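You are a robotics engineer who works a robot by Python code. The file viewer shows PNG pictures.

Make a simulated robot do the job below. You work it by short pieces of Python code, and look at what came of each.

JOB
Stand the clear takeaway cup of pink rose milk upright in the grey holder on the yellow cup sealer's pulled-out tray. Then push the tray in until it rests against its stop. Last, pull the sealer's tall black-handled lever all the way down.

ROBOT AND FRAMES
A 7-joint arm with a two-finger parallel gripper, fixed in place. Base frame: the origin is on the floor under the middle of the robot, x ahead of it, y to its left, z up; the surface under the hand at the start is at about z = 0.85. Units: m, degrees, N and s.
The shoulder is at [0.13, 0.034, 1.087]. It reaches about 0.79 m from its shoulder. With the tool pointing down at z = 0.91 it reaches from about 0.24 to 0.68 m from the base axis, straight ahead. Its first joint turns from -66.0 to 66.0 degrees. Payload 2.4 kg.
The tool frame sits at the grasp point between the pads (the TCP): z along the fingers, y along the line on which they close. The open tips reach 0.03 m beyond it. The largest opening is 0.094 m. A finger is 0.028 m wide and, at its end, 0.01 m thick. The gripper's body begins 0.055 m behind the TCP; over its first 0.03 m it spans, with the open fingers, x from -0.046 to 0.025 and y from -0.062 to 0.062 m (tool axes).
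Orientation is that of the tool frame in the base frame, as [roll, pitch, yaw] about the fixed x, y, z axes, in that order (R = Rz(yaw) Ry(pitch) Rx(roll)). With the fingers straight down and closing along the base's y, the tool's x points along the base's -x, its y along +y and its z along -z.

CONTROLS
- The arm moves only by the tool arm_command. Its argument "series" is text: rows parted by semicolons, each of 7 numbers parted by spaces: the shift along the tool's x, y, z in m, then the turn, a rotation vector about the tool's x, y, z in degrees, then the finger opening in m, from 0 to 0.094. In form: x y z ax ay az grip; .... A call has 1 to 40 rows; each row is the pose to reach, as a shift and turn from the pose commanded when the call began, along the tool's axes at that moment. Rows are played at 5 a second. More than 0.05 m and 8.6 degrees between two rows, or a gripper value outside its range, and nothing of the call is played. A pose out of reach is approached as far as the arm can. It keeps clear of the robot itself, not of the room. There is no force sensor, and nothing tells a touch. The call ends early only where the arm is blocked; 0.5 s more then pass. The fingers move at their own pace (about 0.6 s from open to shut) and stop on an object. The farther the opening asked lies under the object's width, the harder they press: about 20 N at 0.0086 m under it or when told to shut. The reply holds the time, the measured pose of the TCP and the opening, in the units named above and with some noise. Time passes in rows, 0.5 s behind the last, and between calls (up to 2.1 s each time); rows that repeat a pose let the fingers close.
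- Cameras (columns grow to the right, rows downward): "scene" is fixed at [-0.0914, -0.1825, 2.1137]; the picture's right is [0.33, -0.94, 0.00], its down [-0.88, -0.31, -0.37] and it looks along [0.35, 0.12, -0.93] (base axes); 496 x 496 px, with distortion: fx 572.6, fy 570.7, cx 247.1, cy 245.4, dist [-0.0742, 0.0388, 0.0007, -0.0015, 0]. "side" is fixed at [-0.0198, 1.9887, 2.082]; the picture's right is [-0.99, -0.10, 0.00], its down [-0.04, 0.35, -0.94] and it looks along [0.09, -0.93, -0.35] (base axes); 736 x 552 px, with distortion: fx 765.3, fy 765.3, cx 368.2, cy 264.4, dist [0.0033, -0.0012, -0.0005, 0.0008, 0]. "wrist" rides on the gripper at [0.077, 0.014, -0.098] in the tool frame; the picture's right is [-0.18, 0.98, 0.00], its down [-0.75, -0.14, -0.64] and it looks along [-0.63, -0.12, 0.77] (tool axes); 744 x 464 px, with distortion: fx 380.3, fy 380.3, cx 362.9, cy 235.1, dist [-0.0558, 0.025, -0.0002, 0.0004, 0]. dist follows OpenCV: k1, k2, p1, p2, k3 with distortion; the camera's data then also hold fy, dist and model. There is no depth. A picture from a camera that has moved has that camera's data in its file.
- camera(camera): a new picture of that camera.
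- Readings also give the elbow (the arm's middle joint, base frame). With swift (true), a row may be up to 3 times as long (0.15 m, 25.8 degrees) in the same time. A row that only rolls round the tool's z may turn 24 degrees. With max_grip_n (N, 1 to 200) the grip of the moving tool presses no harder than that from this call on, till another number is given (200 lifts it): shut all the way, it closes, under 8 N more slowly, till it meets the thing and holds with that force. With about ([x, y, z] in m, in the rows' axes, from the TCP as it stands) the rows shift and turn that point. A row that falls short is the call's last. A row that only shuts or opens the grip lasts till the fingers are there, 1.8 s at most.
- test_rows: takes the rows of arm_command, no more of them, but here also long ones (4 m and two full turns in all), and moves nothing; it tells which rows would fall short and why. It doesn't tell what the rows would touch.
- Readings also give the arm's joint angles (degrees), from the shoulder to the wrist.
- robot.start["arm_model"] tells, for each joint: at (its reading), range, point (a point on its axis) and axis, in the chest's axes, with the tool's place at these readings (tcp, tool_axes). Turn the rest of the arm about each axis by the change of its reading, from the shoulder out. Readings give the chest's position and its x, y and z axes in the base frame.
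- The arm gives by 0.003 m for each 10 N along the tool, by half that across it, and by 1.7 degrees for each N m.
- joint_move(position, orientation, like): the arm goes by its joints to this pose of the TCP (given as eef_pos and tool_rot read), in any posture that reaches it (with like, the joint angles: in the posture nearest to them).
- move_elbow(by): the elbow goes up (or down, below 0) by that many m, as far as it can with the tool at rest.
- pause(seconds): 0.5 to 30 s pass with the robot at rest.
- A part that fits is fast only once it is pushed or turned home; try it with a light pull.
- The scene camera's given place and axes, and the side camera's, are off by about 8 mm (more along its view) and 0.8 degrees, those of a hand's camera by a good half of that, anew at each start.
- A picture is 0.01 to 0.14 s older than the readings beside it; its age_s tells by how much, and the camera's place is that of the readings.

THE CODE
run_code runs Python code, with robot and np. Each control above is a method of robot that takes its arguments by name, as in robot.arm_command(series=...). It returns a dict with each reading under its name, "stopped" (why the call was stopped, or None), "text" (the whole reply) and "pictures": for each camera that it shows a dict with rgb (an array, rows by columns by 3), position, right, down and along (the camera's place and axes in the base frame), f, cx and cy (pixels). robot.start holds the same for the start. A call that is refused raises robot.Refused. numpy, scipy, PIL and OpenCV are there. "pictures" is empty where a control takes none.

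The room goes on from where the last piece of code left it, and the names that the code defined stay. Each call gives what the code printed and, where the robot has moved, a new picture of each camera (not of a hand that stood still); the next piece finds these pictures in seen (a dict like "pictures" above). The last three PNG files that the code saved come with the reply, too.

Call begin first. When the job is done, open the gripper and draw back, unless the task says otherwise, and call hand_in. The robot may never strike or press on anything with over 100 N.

Request:
begin()

```text
The code runs in /workdir/runs/start0.
clock: 0.0
eef_pos: [0.4419, 0.1419, 1.2846]
tool_rot: [180.0, 0.0, -179.9]
finger_gap: 0.0938
joint angles: [-14.7, -4.5, 9.2, 69.2, 0.0, 101.6, 19.2]
elbow: [0.1958, 0.0556, 1.4016]
chest position: [0.0007, 0.0009, 1.1198]
chest axes: [[1.0, 0.0, 0.0], [0.0, 1.0, 0.0], [0.0, 0.0, 1.0]]
at 0 s; pictures: scene, wrist, side
```

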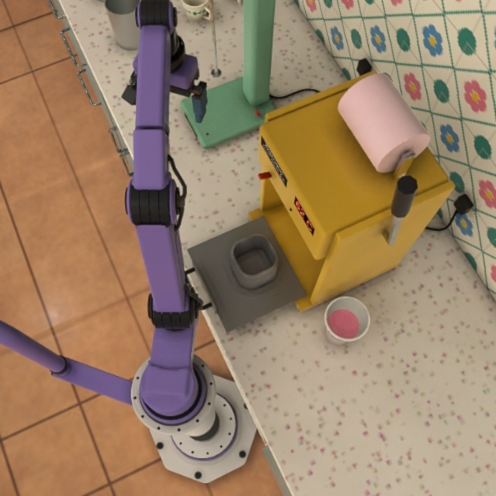

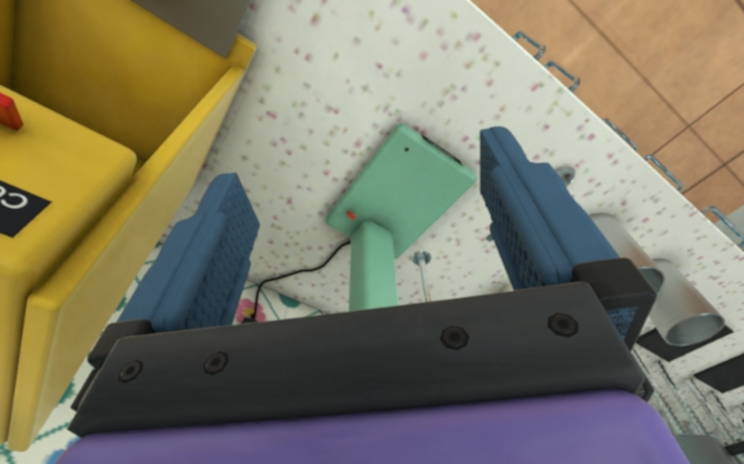

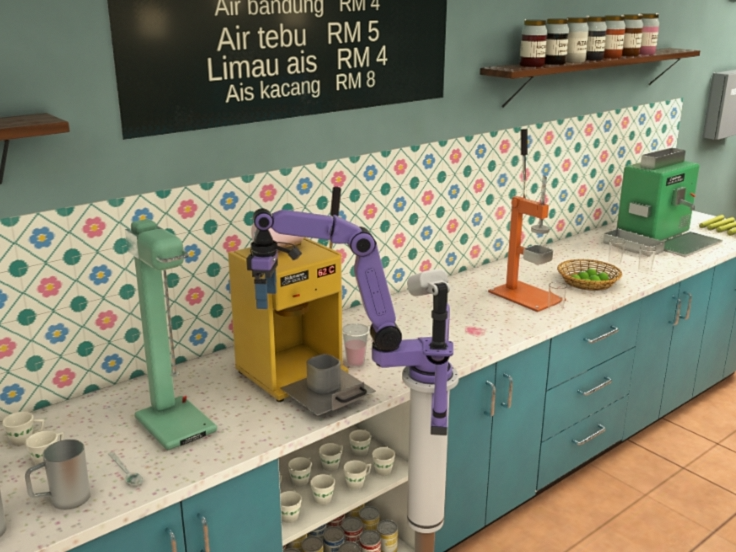

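```python
import numpy as np, cv2
from PIL import Image
s=robot.start
for k,v in s.items():
    if k!='pictures': print(k,v)
for k,p in s['pictures'].items():
    print(k,{a:b for a,b in p.items() if a!='rgb'})
def crop(rgb,x0,y0,x1,y1,sc,name):
    im=Image.fromarray(rgb[y0:y1,x0:x1]).resize(((x1-x0)*sc,(y1-y0)*sc),Image.BICUBIC); im.save(name)
crop(s['pictures']['scene']['rgb'],160,50,480,370,3,'a.png')
crop(s['pictures']['side']['rgb'],210,170,460,440,4,'b.png')
```

```text
stopped None
text clock: 0.0
eef_pos: [0.4419, 0.1419, 1.2846]
tool_rot: [180.0, 0.0, -179.9]
finger_gap: 0.0938
joint angles: [-14.7, -4.5, 9.2, 69.2, 0.0, 101.6, 19.2]
elbow: [0.1958, 0.0556, 1.4016]
chest position: [0.0007, 0.0009, 1.1198]
chest axes: [[1.0, 0.0, 0.0], [0.0, 1.0, 0.0], [0.0, 0.0, 1.0]]
clock 0.0
eef_pos [0.4419, 0.1419, 1.2846]
tool_rot [180.0, 0.0, -179.9]
finger_gap 0.0938
joint angles [-14.7, -4.5, 9.2, 69.2, 0.0, 101.6, 19.2]
elbow [0.1958, 0.0556, 1.4016]
chest position [0.0007, 0.0009, 1.1198]
chest axes [[1.0, 0.0, 0.0], [0.0, 1.0, 0.0], [0.0, 0.0, 1.0]]
arm_model {'at': [-14.67, -4.52, 9.23, 69.22, 0.0, 101.56, 19.18], 'range': [[-64.0, 64.0], [-129.0, 129.0], [-84.0, 118.0], [2.0, 147.0], [-164.0, 164.0], [-115.0, 115.0], [-172.0, 172.0]], 'point': [[0.0, 0.0, -0.113], [0.1296, 0.0339, -0.033], [0.1296, 0.0339, 0.0], [0.1984, 0.0579, 0.2832], [0.273, 0.0838, 0.3264], [0.4421, 0.1427, 0.363], [0.4421, 0.1427, 0.3]], 'axis': [[0.0, 0.0, -1.0], [0.0, 0.0, -1.0], [-0.3287, 0.9444, 0.0], [-0.3287, 0.9444, 0.0], [0.9253, 0.322, 0.2003], [-0.3287, 0.9445, -0.0001], [0.0, -0.0001, -1.0]], 'slides': [False, False, False, False, False, False, False], 'tcp': [0.4421, 0.1427, 0.165], 'tool_axes': [[-1.0, -0.0001, 0.0], [-0.0001, 1.0, -0.0001], [0.0, -0.0001, -1.0]]}
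scene {'position': array([-0.0914, -0.1825,  2.1137]), 'right': array([ 0.3302, -0.9439,  0.    ]), 'down': array([-0.8781, -0.3072, -0.3668]), 'along': array([ 0.3463,  0.1211, -0.9303]), 'f': 572.6, 'cx': 247.1, 'cy': 245.4, 'fy': 570.7, 'dist': array([-0.0742,  0.0388,  0.0007, -0.0015,  0.    ]), 'model': 'radial', 'age_s': 0.048}
wrist {'position': array([0.3657, 0.1566, 1.3834]), 'right': array([0.1833, 0.983 , 0.0012]), 'down': array([ 0.7528, -0.1411,  0.6429]), 'along': array([ 0.6321, -0.1169, -0.766 ]), 'f': 380.3, 'cx': 362.9, 'cy': 235.1, 'fy': 380.3, 'dist': array([-0.0558,  0.025 , -0.0002,  0.0004,  0.    ]), 'model': 'radial', 'age_s': 0.043}
side {'position': array([-0.0198,  1.9887,  2.082 ]), 'right': array([-0.995 , -0.1003,  0.    ]), 'down': array([-0.0353,  0.3507, -0.9358]), 'along': array([ 0.0938, -0.9311, -0.3524]), 'f': 765.3, 'cx': 368.2, 'cy': 264.4, 'fy': 765.3, 'dist': array([ 0.0033, -0.0012, -0.0005,  0.0008,  0.    ]), 'model': 'radial', 'age_s': 0.023}
at 0 s; pictures: a.png, b.png
```

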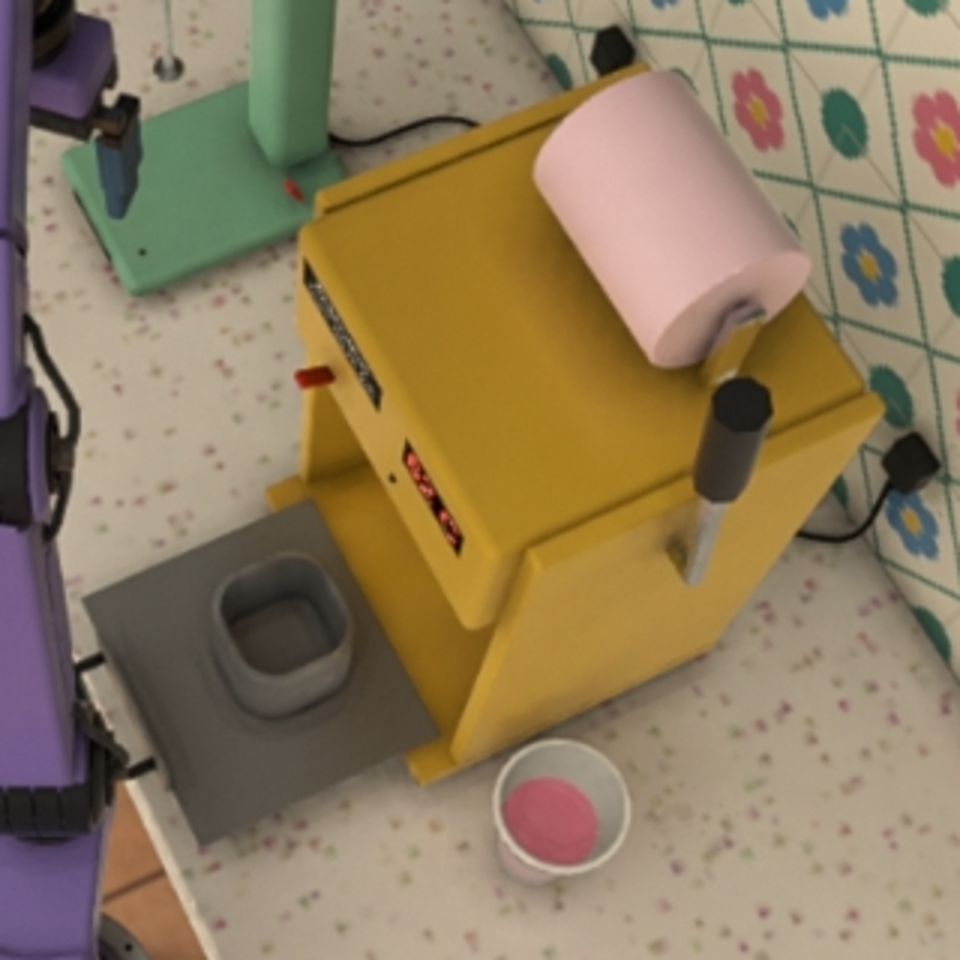

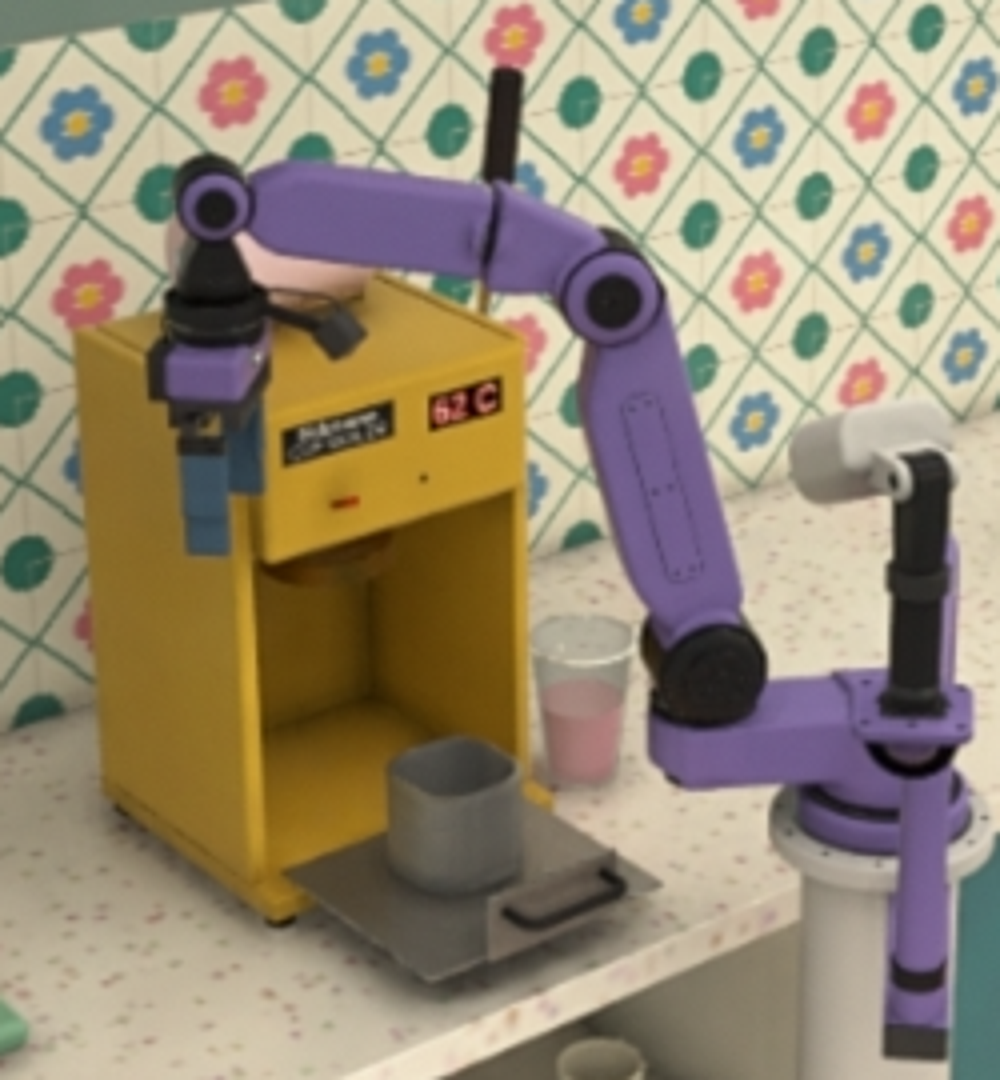

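```python
from scipy.spatial.transform import Rotation as Rot
np.set_printoptions(precision=4,suppress=True,linewidth=160)
def K(p): return np.array([[p['f'],0,p['cx']],[0,p.get('fy',p['f']),p['cy']],[0,0,1.]])
def Rc(p): return np.array([p['right'],p['down'],p['along']],float)
def ray(p,u,v):
    x=cv2.undistortPoints(np.array([[[u,v]]],float),K(p),np.array(p['dist'],float))[0,0]
    d=Rc(p).T@np.array([x[0],x[1],1]); return np.array(p['position'],float),d/np.linalg.norm(d)
def onz(p,u,v,z):
    o,d=ray(p,u,v); return o+d*(z-o[2])/d[2]
def proj(p,X):
    X=np.atleast_2d(np.array(X,float)); c=(X-np.array(p['position']))@Rc(p).T
    return cv2.projectPoints(c,np.zeros(3),np.zeros(3),K(p),np.array(p['dist'],float))[0][:,0]
def tri(*obs):
    A=np.zeros((3,3));b=np.zeros(3);rs=[]
    for p,u,v in obs:
        o,d=ray(p,u,v);M=np.eye(3)-np.outer(d,d);A+=M;b+=M@o;rs.append((o,M))
    X=np.linalg.solve(A,b); return X,[round(float(np.linalg.norm(M@(X-o))),4) for o,M in rs]
S0=s['pictures']['scene'];D0=s['pictures']['side'];W0=s['pictures']['wrist']
a=lambda u,v:(S0,160+(u+.5)/3-.5,50+(v+.5)/3-.5)
b=lambda u,v:(D0,210+(u+.5)/4-.5,170+(v+.5)/4-.5)
for n,A,B in [('cup rim',(561,808),(584,638)),('liquid',(550,822),(583,700)),('holder top',(283,615),(453,765)),('tray FL',(83,597),(430,979)),('tray FR',(205,845),(661,884)),('tray BL',(312,499),(286,872)),('lever top',(743,405),(508,72)),('lever handle bot',(718,482),(499,180)),('red',(300,380),(355,501)),('dot',(392,479),(424,478)),('top FR',(535,550),(522,337)),('top BL',(640,65),(77,332)),('base FL',(267,492),(275,905)),('base FR',(420,772),(552,795))]:
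    print(n,*tri(a(*A),b(*B)))
```

```text
cup rim [ 0.2459 -0.2784  0.9933] [0.0045, 0.0045]
liquid [ 0.2487 -0.2785  0.9369] [0.0028, 0.0028]
holder top [ 0.3189 -0.0565  0.9879] [0.0059, 0.0059]
tray FL [0.3136 0.1017 0.8987] [0.005, 0.005]
tray FR [ 0.1621 -0.0515  0.8985] [0.0033, 0.0033]
tray BL [ 0.4482 -0.0364  0.8997] [0.0049, 0.0049]
lever top [ 0.299  -0.2636  1.4737] [0.006, 0.006]
lever handle bot [ 0.3084 -0.2729  1.3846] [0.0062, 0.0062]
red [ 0.385  -0.0416  1.2081] [0.0055, 0.0055]
dot [ 0.3456 -0.1126  1.1987] [0.0058, 0.0058]
top FR [ 0.2864 -0.2028  1.2833] [0.0013, 0.0013]
top BL [ 0.6239 -0.1766  1.2798] [0.008, 0.008]
base FL [ 0.4478 -0.      0.8912] [0.0065, 0.0065]
base FR [ 0.2634 -0.1812  0.8999] [0.0021, 0.0021]
at 0 s; pictures: none, as the robot has not moved
```

```python
AM=s['arm_model']; CH=np.array([0,0,1.1198])
def fk(q,full=False):
    R=np.eye(3);t=np.zeros(3);pts=[];Rs=[]
    for i in range(7):
        p=np.array(AM['point'][i]);ax=np.array(AM['axis'][i]);ax=ax/np.linalg.norm(ax)
        pts.append(R@p+t+CH)
        Ri=Rot.from_rotvec(ax*np.radians(q[i]-AM['at'][i])).as_matrix()
        t=R@(p-Ri@p)+t;R=R@Ri;Rs.append(R)
    P=R@np.array(AM['tcp'])+t+CH;Rt=R@np.array(AM['tool_axes']).T
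    return (P,Rt,np.array(pts)) if full else (P,Rt)
def rpy2R(r): return Rot.from_euler('xyz',r,degrees=True).as_matrix()
def R2rpy(R): return Rot.from_matrix(R).as_euler('xyz',degrees=True)
def toolR(head,down,roll=0):
    # fingers point at heading 'head', 'down' deg below horizontal; camera on top/behind
    h,d=np.radians([head,down]); z=np.array([np.cos(h)*np.cos(d),np.sin(h)*np.cos(d),-np.sin(d)])
    x=np.array([np.cos(h)*np.sin(d),np.sin(h)*np.sin(d),np.cos(d)]); y=np.cross(z,x)
    return np.array([x,y,z]).T@Rot.from_euler('z',roll,degrees=True).as_matrix()
st={'P':np.array(s['eef_pos']),'R':rpy2R(s['tool_rot']),'g':0.094,'last':s}
def rep(r):
    st['last']=r
    print('t',r.get('clock'),'pos',r['eef_pos'],'rot',r['tool_rot'],'gap',r['finger_gap'],'q',r['joint angles'],'stopped',r['stopped'])
def rows_for(poses):
    P0,R0=st['P'],st['R'];out=[]
    for P,R,g in poses:
        d=R0.T@(P-P0);w=Rot.from_matrix(R0.T@R).as_rotvec(degrees=True)
        out.append(' '.join('%.5f'%v for v in (*d,*w,g)))
    return '; '.join(out)
def interp(P0,R0,P,R,g,step=0.02,astep=5,ease=True):
    w=Rot.from_matrix(R0.T@R).as_rotvec()
    n=max(1,int(np.ceil(max(np.linalg.norm(P-P0)/step,np.degrees(np.linalg.norm(w))/astep))))
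    if ease and n>2:
        v=np.array([.33,.67]+[1]*(n-2)+[.67,.33]);f=np.cumsum(v)/v.sum()
    else: f=np.arange(1,n+1)/n
    return [(P0+(P-P0)*k,R0@Rot.from_rotvec(w*k).as_matrix(),g) for k in f]
def play(poses,**kw):
    for i in range(0,len(poses),40):
        ch=poses[i:i+40]
        r=robot.arm_command(series=rows_for(ch),**kw)
        st['P'],st['R'],st['g']=ch[-1]
        e=np.linalg.norm(np.array(r['eef_pos'])-st['P'])
        if r['stopped'] or e>0.006:
            print('!! off by',e,r['text']);rep(r);return r
    rep(r);return r
def go(P=None,R=None,g=None,step=0.02,astep=5,test=False,**kw):
    P=st['P'] if P is None else np.array(P,float);R=st['R'] if R is None else R;g=st['g'] if g is None else g
    ps=interp(st['P'],st['R'],P,R,g,step,astep)
    if test: 
        print(robot.test_rows(series=rows_for(ps[-40:]))['text']);return
    return play(ps,**kw)
print(fk(s['joint angles'],True))
print(toolR(180,90), st['R'])
go([0.33,0.07,1.22],toolR(135,90),test=True)
```

```text
(array([0.4419, 0.1428, 1.2851]), array([[-1.    ,  0.0001,  0.0002],
       [ 0.0001,  1.    , -0.    ],
       [-0.0002, -0.    , -1.    ]]), array([[0.    , 0.    , 1.0068],
       [0.1296, 0.034 , 1.0868],
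       [0.1296, 0.034 , 1.1198],
       [0.1982, 0.0579, 1.403 ],
       [0.2728, 0.0838, 1.4463],
       [0.4419, 0.1428, 1.4831],
       [0.4419, 0.1428, 1.4201]]))
[[-1.  0. -0.]
 [ 0.  1.  0.]
 [ 0.  0. -1.]] [[-1.     -0.0017 -0.    ]
 [-0.0017  1.      0.    ]
 [ 0.      0.     -1.    ]]
every row is in reach
at 0 s; pictures: scene, wrist, side
```

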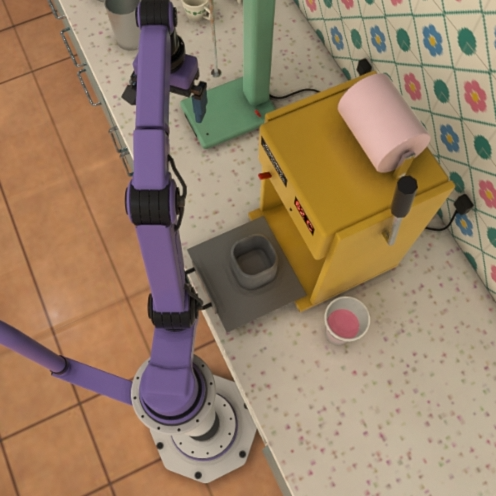

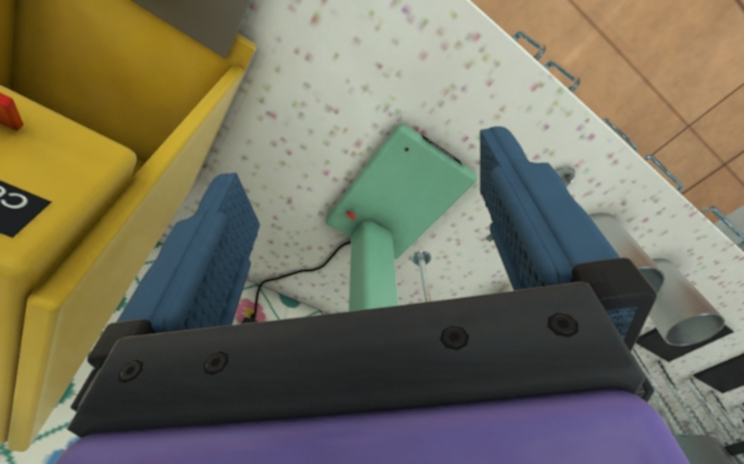

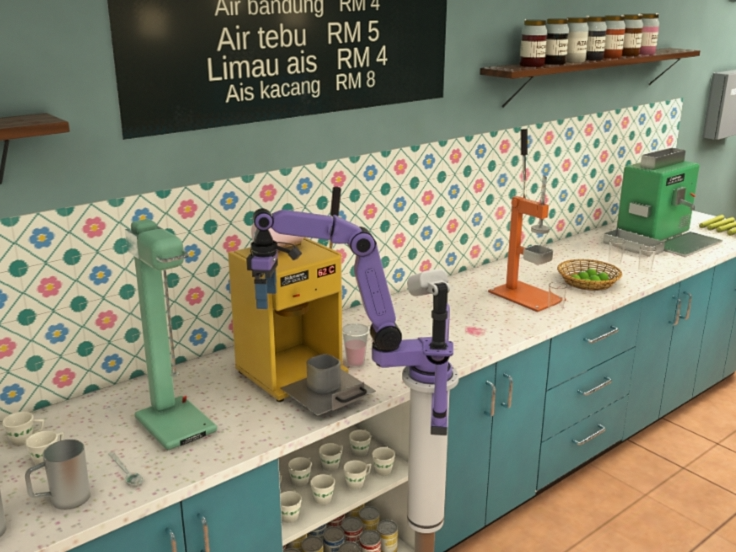

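```python
r=go([0.33,0.07,1.20],toolR(135,90))
```

```text
t 2.8 pos [0.3309, 0.0708, 1.2004] rot [179.7, -0.1, 134.7] gap 0.0938 q [-15.7, 6.2, -18.2, 115.1, 0.2, 83.0, 54.8] stopped None
at 3 s; pictures: scene, wrist, side
```

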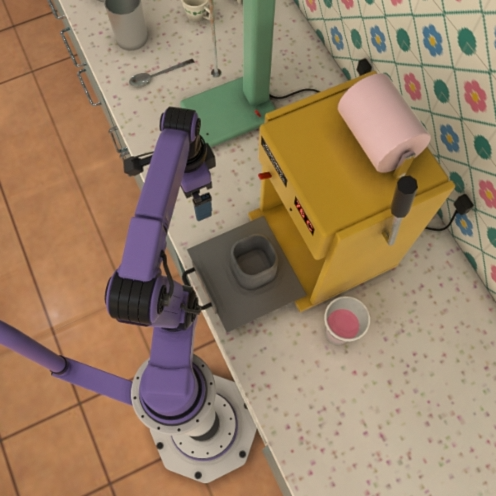

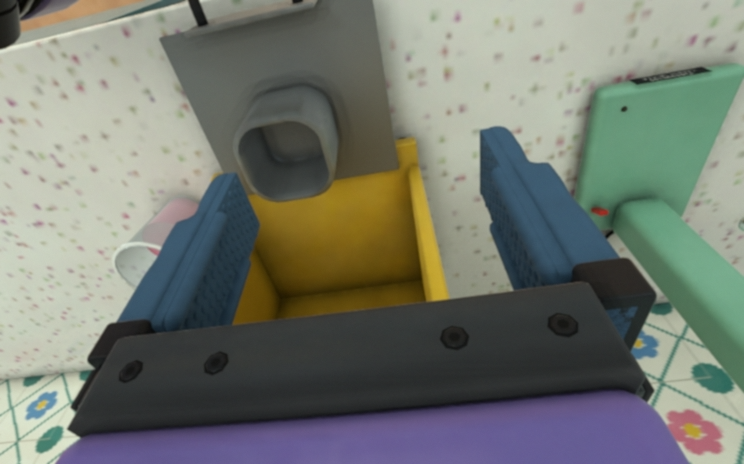

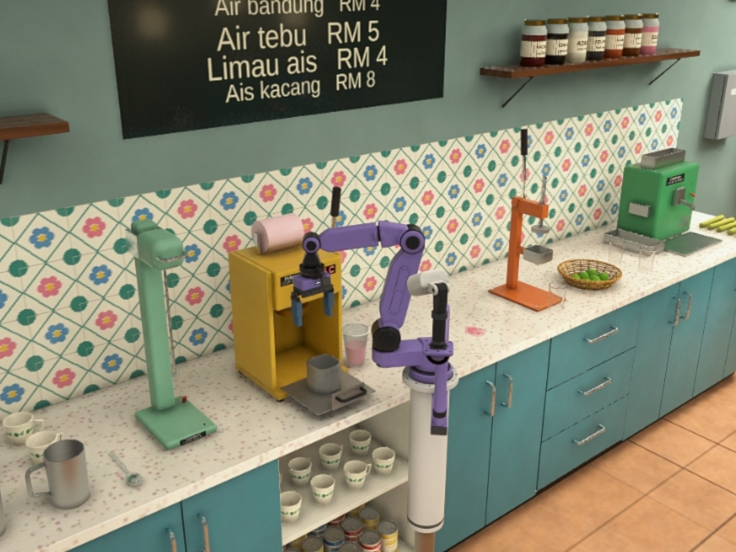

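```python
V={'W0':W0,'W1':seen['wrist']}
SC={'1':seen['scene']};SD={'1':seen['side']}
def snap(n,cam='wrist',save=True):
    r=robot.camera(camera=cam);p=r['pictures'][cam];p['eef']=(np.array(r['eef_pos']),rpy2R(r['tool_rot']));p['cmd']=(st['P'].copy(),st['R'].copy());V[n]=p
    if save: Image.fromarray(p['rgb']).resize((p['rgb'].shape[1]*2,p['rgb'].shape[0]*2),Image.BICUBIC).save(n+'.png')
    return p
snap('W1')
r=go([0.27,-0.02,1.17],toolR(135,90))
snap('W2')
```

```text
Traceback (most recent call last):
  File "code5", line 8, in <module>
    snap('W1')
    ~~~~^^^^^^
  File "code5", line 5, in snap
    r=robot.camera(camera=cam);p=r['pictures'][cam];p['eef']=(np.array(r['eef_pos']),rpy2R(r['tool_rot']));p['cmd']=(st['P'].copy(),st['R'].copy());V[n]=p
                                                                       ~^^^^^^^^^^^
KeyError: 'eef_pos'
at 3 s; pictures: none, as the robot has not moved
```

```python
def snap(n,cam='wrist',save=True):
    r=robot.camera(camera=cam);p=r['pictures'][cam];p['cmd']=(st['P'].copy(),st['R'].copy());p['read']={k:v for k,v in st['last'].items() if k!='pictures'};V[n]=p
    if save: Image.fromarray(p['rgb']).resize((p['rgb'].shape[1]*2,p['rgb'].shape[0]*2),Image.BICUBIC).save(n+'.png')
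    return p
snap('W1')
r=go([0.28,-0.01,1.17],toolR(135,90))
snap('W2')
print(r['text'], r['pictures'].keys())
```

```text
t 4.5 pos [0.2801, -0.0098, 1.1716] rot [179.7, -0.1, 134.8] gap 0.0938 q [-2.1, 8.2, -30.1, 129.2, 0.2, 80.9, 39.1] stopped None
clock: 4.5
eef_pos: [0.2801, -0.0098, 1.1716]
tool_rot: [179.7, -0.1, 134.8]
finger_gap: 0.0938
joint angles: [-2.1, 8.2, -30.1, 129.2, 0.2, 80.9, 39.1]
elbow: [0.0116, 0.0152, 1.3855]
joints allow a turn about the tool's z of: [150.0, -240.0]
chest position: [0.0007, 0.0009, 1.1198]
chest axes: [[1.0, 0.0, 0.0], [0.0, 1.0, 0.0], [0.0, 0.0, 1.0]] dict_keys([])
at 5 s; pictures: scene, wrist, side, W1.png, W2.png
```

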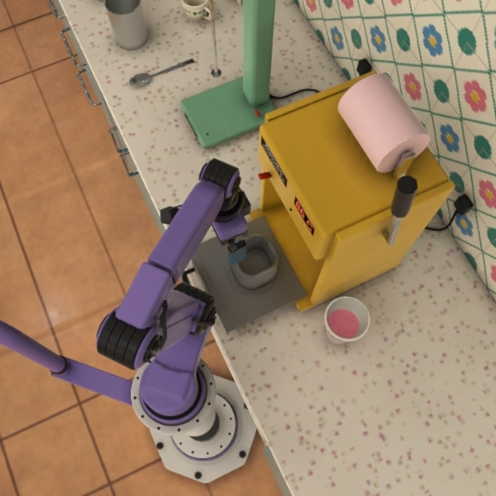

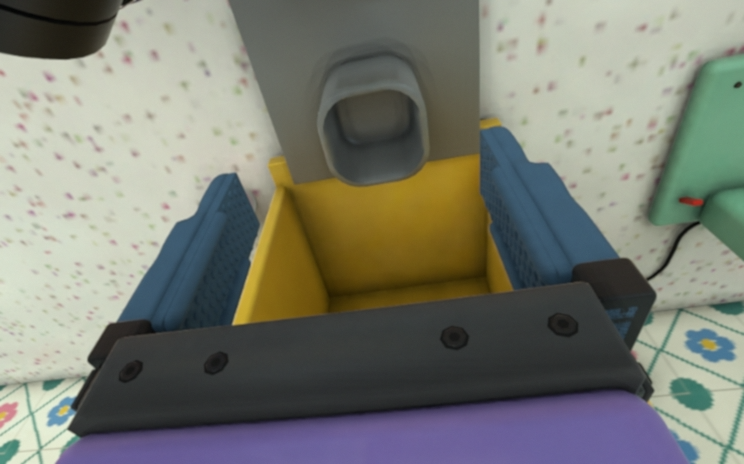

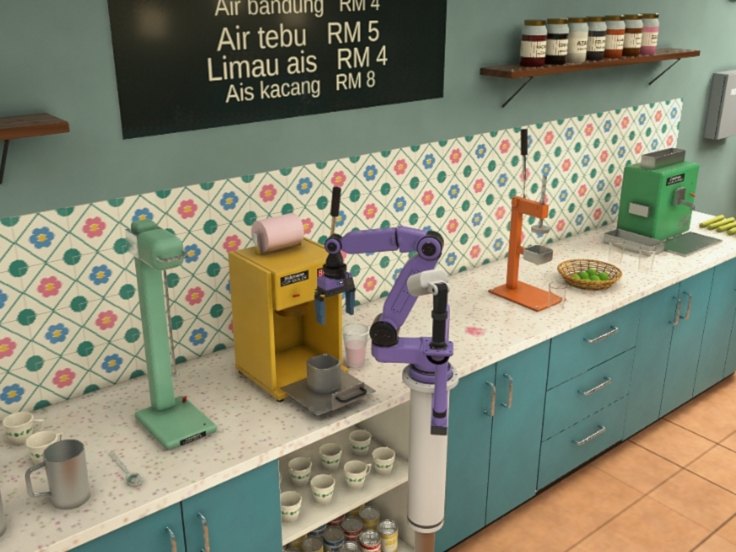

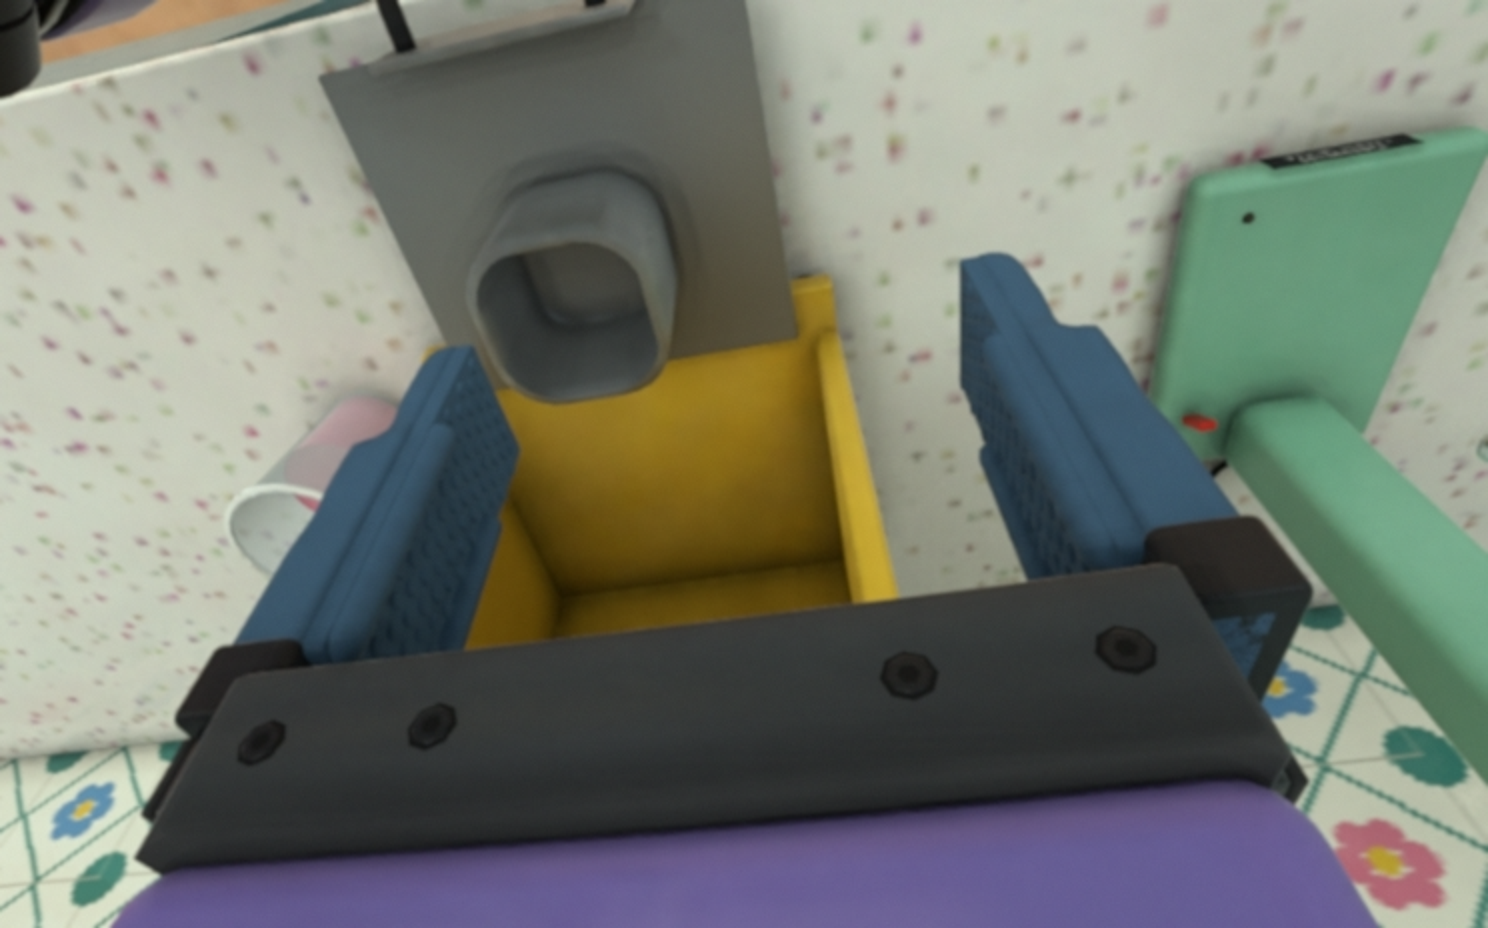

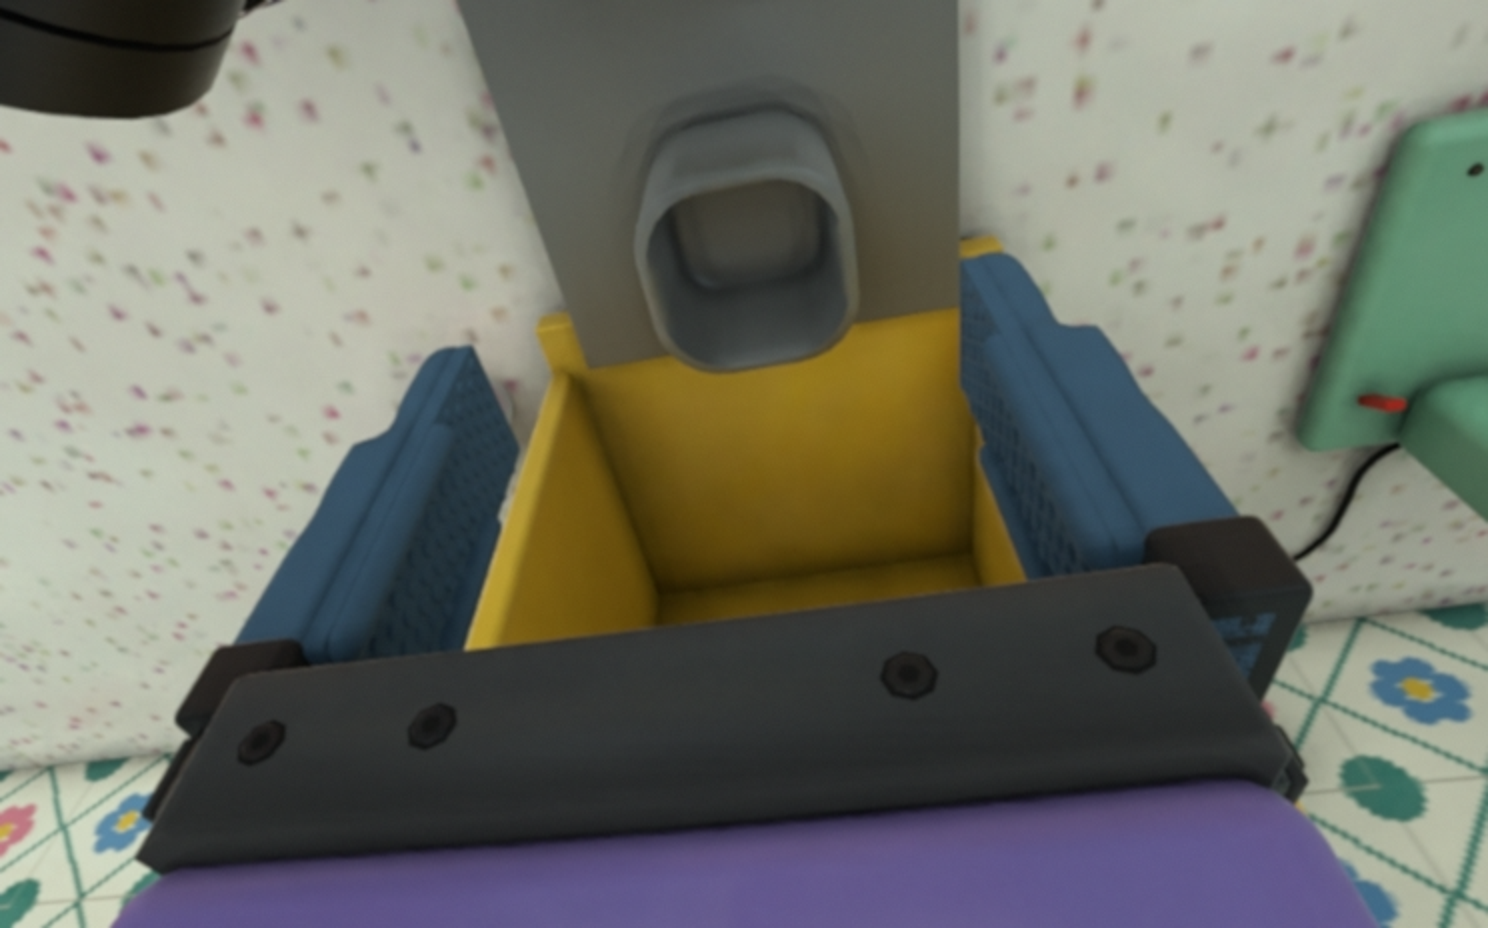

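```python
w=lambda n,u,v:(V[n],(u+.5)/2-.5,(v+.5)/2-.5)
print('green dot',*tri(w('W1',1248,218),w('W2',1475,169),(W0,407,149)))
print('speck',*tri(w('W1',896,148),w('W2',1083,91)))
print('speck2',*tri(w('W1',305,198),w('W2',415,146)))
print('speck3',*tri(w('W1',152,120),w('W2',254,118)))
print('tray BL',*tri(w('W1',797,339),w('W2',959,308)))
print('tray BR',*tri(w('W1',500,391),w('W2',588,369)))
def ortho(p,z,x0,x1,y0,y1,res=0.001):
    xs=np.arange(x1,x0,-res);ys=np.arange(y1,y0,-res)
    X,Y=np.meshgrid(xs,ys,indexing='ij');P=np.stack([X.ravel(),Y.ravel(),np.full(X.size,z)],1)
    uv=proj(p,P).reshape(*X.shape,2).astype(np.float32)
    c=(P-np.array(p['position']))@Rc(p).T; bad=((c[:,2]<0.01)|(np.hypot(c[:,0],c[:,1])>1.4*c[:,2])).reshape(X.shape);uv[bad]=-10
    return cv2.remap(p['rgb'],uv[...,0],uv[...,1],cv2.INTER_CUBIC)
ims=[ortho(V[n],0.985,0.24,0.40,-0.14,0.02,0.0004) for n in('W1','W2')]+[ortho(S0,0.985,0.24,0.40,-0.14,0.02,0.0004)]
Image.fromarray(np.hstack(ims)).save('a.png')
```

```text
green dot [0.6407 0.1721 0.8621] [0.0025, 0.0011, 0.0015]
speck [0.4412 0.0783 0.8518] [0.0004, 0.0004]
speck2 [ 0.1671 -0.1406  0.8511] [0.0001, 0.0001]
speck3 [ 0.0707 -0.1808  0.8132] [0.0147, 0.0147]
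tray BL [ 0.4558 -0.0381  0.888 ] [0.0001, 0.0001]
tray BR [ 0.3288 -0.2787  0.7509] [0.0013, 0.0013]
at 5 s; pictures: a.png
```

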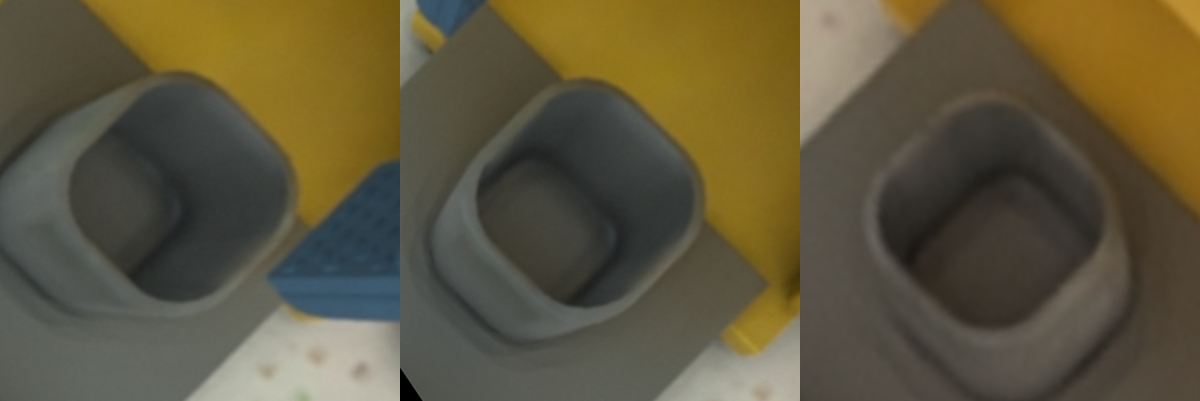

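```python
from scipy.optimize import least_squares
RNG=np.array(AM['range'])
def ik(P,R,q0,q1=None,wt=0.0003):
    q0=np.clip(np.array(q0,float),RNG[:,0]+.5,RNG[:,1]-.5)
    def f(q):
        p,r=fk(q);e=[*(p-P),*(0.2*Rot.from_matrix(R.T@r).as_rotvec())]
        if q1 is not None:e.append((q[0]-q1)*0.001)
        return np.r_[e,(q-q0)*wt*0.01]
    o=least_squares(f,q0,bounds=(RNG[:,0],RNG[:,1]))
    return o.x,np.linalg.norm(o.fun[:6])
def sols(P,R,q1s=(-60,-30,0,30,60)):
    P=np.array(P,float)
    for q1 in q1s:
        found=[]
        for seed in ([q1,0,0,100,0,60,0],[q1,60,20,110,90,-60,-90],[q1,60,20,110,-90,-60,90],[q1,60,20,110,90,60,90],[q1,60,20,110,-90,60,-90],[q1,60,20,110,0,-60,0]):
            q,e=ik(P,R,seed,q1)
            if e<0.002 and abs(q[0]-q1)<2 and not any(np.abs(q-f).max()<5 for f in found):
                found.append(q);pts=fk(q,True)[2];print('  ',q.round(0),'elbow',pts[3].round(3),'wrist',pts[5].round(3))
for n,P,h,d in [('pick',(0.25,-0.28,0.965),-30,10),('pick',(0.25,-0.28,0.965),0,10),('pick',(0.25,-0.28,0.965),30,10),('place',(0.325,-0.058,1.0),45,10),('place',(0.325,-0.058,1.0),25,10),('place hi',(0.325,-0.058,1.11),35,10)]:
    print(n,h,d);sols(P,toolR(h,d))
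```

```text
pick -30 10
   [-30. 128.  54. 131. 113.  82.  -5.] elbow [ 0.081 -0.182  1.269] wrist [ 0.081 -0.182  0.999]
   [  0. 106.  56. 144. -74. -85. 161.] elbow [ 0.063 -0.246  1.261] wrist [ 0.081 -0.182  0.999]
   [ -0. 106.  56. 144. 106.  85. -19.] elbow [ 0.063 -0.246  1.261] wrist [ 0.081 -0.182  0.999]
pick 0 10
   [ -29.  129.   57.  109. -102.  -83. -166.] elbow [ 0.071 -0.191  1.254] wrist [ 0.055 -0.28   0.999]
   [-29. 129.  57. 109.  78.  83.  14.] elbow [ 0.071 -0.191  1.254] wrist [ 0.055 -0.28   0.999]
   [  0. 106.  55. 123.  74.  81.   2.] elbow [ 0.065 -0.243  1.267] wrist [ 0.055 -0.28   0.999]
   [ 30.  76.  54. 138.  76.  77. -12.] elbow [ 0.047 -0.31   1.268] wrist [ 0.055 -0.28   0.999]
   [  30.   76.   54.  138. -104.  -77.  168.] elbow [ 0.047 -0.31   1.268] wrist [ 0.055 -0.28   0.999]
pick 30 10
   [ -30.  124.   67.   81. -125.  -99. -153.] elbow [ 0.094 -0.21   1.211] wrist [ 0.081 -0.377  0.999]
   [-30. 124.  67.  81.  55.  99.  27.] elbow [ 0.094 -0.21   1.211] wrist [ 0.081 -0.377  0.999]
   [  0.  98.  60. 100.  51.  92.  16.] elbow [ 0.097 -0.263  1.243] wrist [ 0.081 -0.377  0.999]
   [   0.   98.   60.  100. -129.  -92. -164.] elbow [ 0.097 -0.263  1.243] wrist [ 0.081 -0.377  0.999]
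   [ 30.  66.  55. 118.  53.  84.   5.] elbow [ 0.088 -0.32   1.263] wrist [ 0.081 -0.377  0.999]
   [ 60.  27.  54. 129.  64.  78.  -3.] elbow [ 0.081 -0.367  1.269] wrist [ 0.081 -0.377  0.999]
place 45 10
   [ -60.  129.   50.  115. -116.  -86. -166.] elbow [ 0.153 -0.108  1.287] wrist [ 0.187 -0.196  1.034]
   [-60. 129.  50. 115.  64.  86.  14.] elbow [ 0.153 -0.108  1.287] wrist [ 0.187 -0.196  1.034]
   [-30. 105.  46. 130.  60.  82.   3.] elbow [ 0.176 -0.155  1.301] wrist [ 0.187 -0.196  1.034]
   [  0.  75.  46. 145.  62.  75. -10.] elbow [ 0.194 -0.22   1.303] wrist [ 0.187 -0.196  1.034]
   [   0.   75.   46.  145. -118.  -75.  170.] elbow [ 0.194 -0.22   1.303] wrist [ 0.187 -0.196  1.034]
place 25 10
   [-30. 111.  46. 144.  76.  78.  -9.] elbow [ 0.151 -0.158  1.304] wrist [ 0.148 -0.14   1.034]
   [ -30.  111.   46.  144. -104.  -78.  171.] elbow [ 0.151 -0.158  1.304] wrist [ 0.148 -0.14   1.034]
place hi 35 10
   [-30. 108.  19. 140.  65.  89.  19.] elbow [ 0.141 -0.052  1.386] wrist [ 0.165 -0.17   1.144]
   [ -30.  108.   19.  140. -115.  -89. -161.] elbow [ 0.141 -0.052  1.386] wrist [ 0.165 -0.17   1.144]
at 5 s; pictures: none, as the robot has not moved
```

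```python
r=go([0.27,0.0,1.18],toolR(45,90),astep=6)
snap('W3')
go([0.225,-0.10,1.18],toolR(45,75),test=True)
```

```text
t 8.4 pos [0.2701, -0.0007, 1.1805] rot [-179.7, 0.0, 44.9] gap 0.0938 q [-19.1, 36.0, -29.2, 126.8, 0.1, 82.7, 118.2] stopped None
every row is in reach
at 8 s; pictures: scene, wrist, side, W3.png
```

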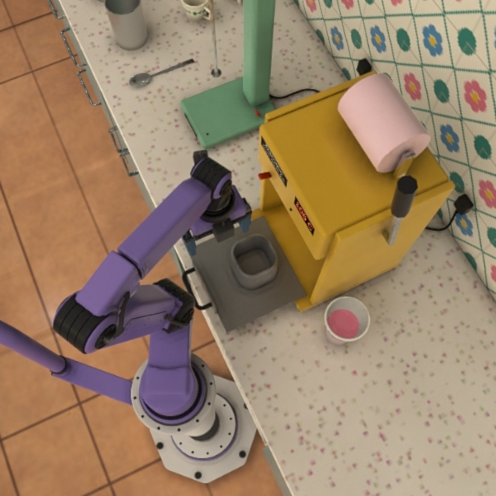

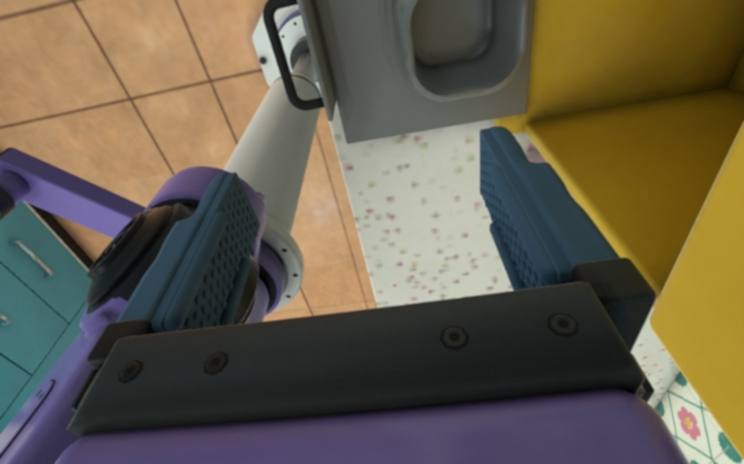

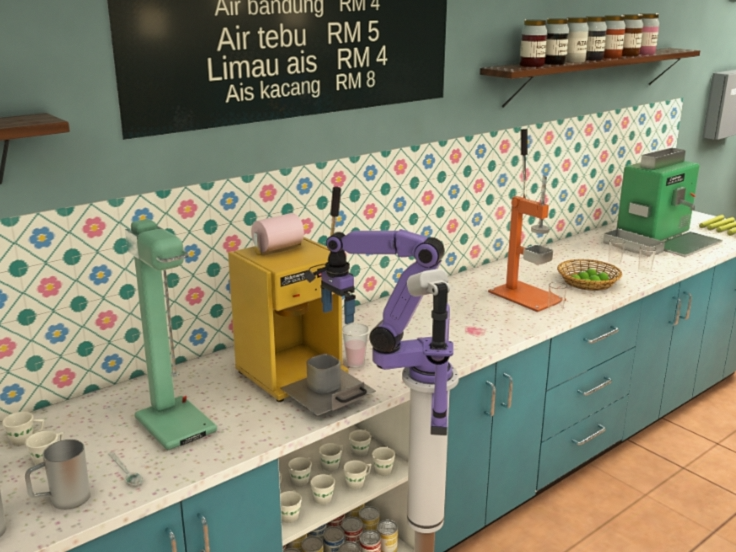

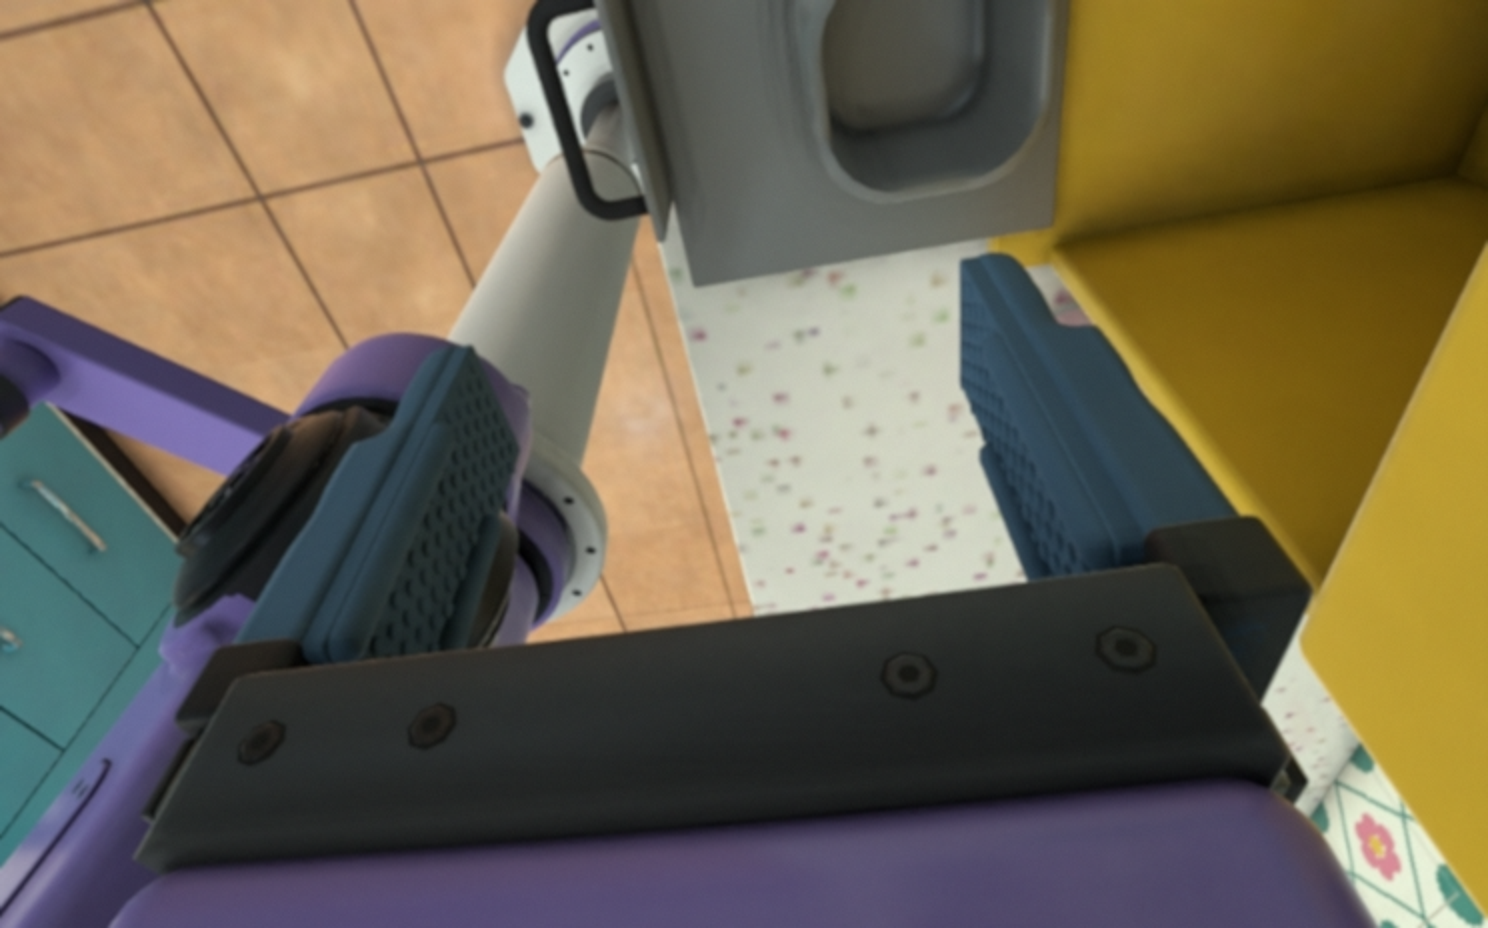

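```python
print('tray FR',*tri(w('W1',321,78),w('W3',694,286)))
print('tray BR',*tri(w('W2',588,369),w('W3',1054,226)))
print('tray BL',*tri(w('W1',797,339),w('W2',959,308)))
print('wall R inner bottom',*tri(w('W2',572,375),w('W3',1054,247)))
print('back R inner bottom',*tri(w('W2',658,594),w('W3',1459,178),w('W1',561,598)))
print('back L inner bottom',*tri(w('W2',974,556),w('W1',842,561)))
print('plate R top',*tri(w('W1',370,69),w('W3',664,242)))
print('head R bottom front',*tri(w('W3',1302,645),a(470,628)))
print('head L bottom front',*tri((W0,136,155),b(268,565)))
```

```text
tray FR [ 0.1713 -0.0446  0.9042] [0.0004, 0.0004]
tray BR [ 0.3023 -0.1838  0.8955] [0.0011, 0.0011]
tray BL [ 0.4558 -0.0381  0.888 ] [0.0001, 0.0001]
wall R inner bottom [ 0.2953 -0.1883  0.9026] [0.0009, 0.0009]
back R inner bottom [ 0.4395 -0.3359  0.8907] [0.0007, 0.0013, 0.0018]
back L inner bottom [ 0.5968 -0.167   0.8999] [0.0004, 0.0004]
plate R top [ 0.1992 -0.012   0.9426] [0.0005, 0.0005]
head R bottom front [ 0.284  -0.1833  1.1501] [0.0005, 0.0005]
head L bottom front [ 0.4477 -0.0009  1.1752] [0.0005, 0.0005]
at 8 s; pictures: none, as the robot has not moved
```

```python
def path(wps,g=None,step=0.02,astep=5):
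    P0,R0=st['P'],st['R'];ps=[]
    g=st['g'] if g is None else g
    for P,R in wps:
        P=np.array(P,float);ps+=interp(P0,R0,P,R,g,step,astep);P0,R0=P,R
    return ps
def test(ps):
    t=robot.test_rows(series=rows_for(ps if len(ps)<=40 else ps[::int(np.ceil(len(ps)/39))]+[ps[-1]]))['text'];print(t);return 'every row is in reach' in t
ps=path([([0.225,-0.07,1.15],toolR(40,75)),([0.17,-0.17,1.14],toolR(35,60))])
if test(ps): r=play(ps); snap('W4')
```

```text
every row is in reach
t 12.9 pos [0.1691, -0.1693, 1.1406] rot [-180.0, -29.9, 34.9] gap 0.0938 q [10.5, 91.5, -14.3, 130.9, 19.9, 86.4, 37.7] stopped None
at 13 s; pictures: scene, wrist, side, W4.png
```

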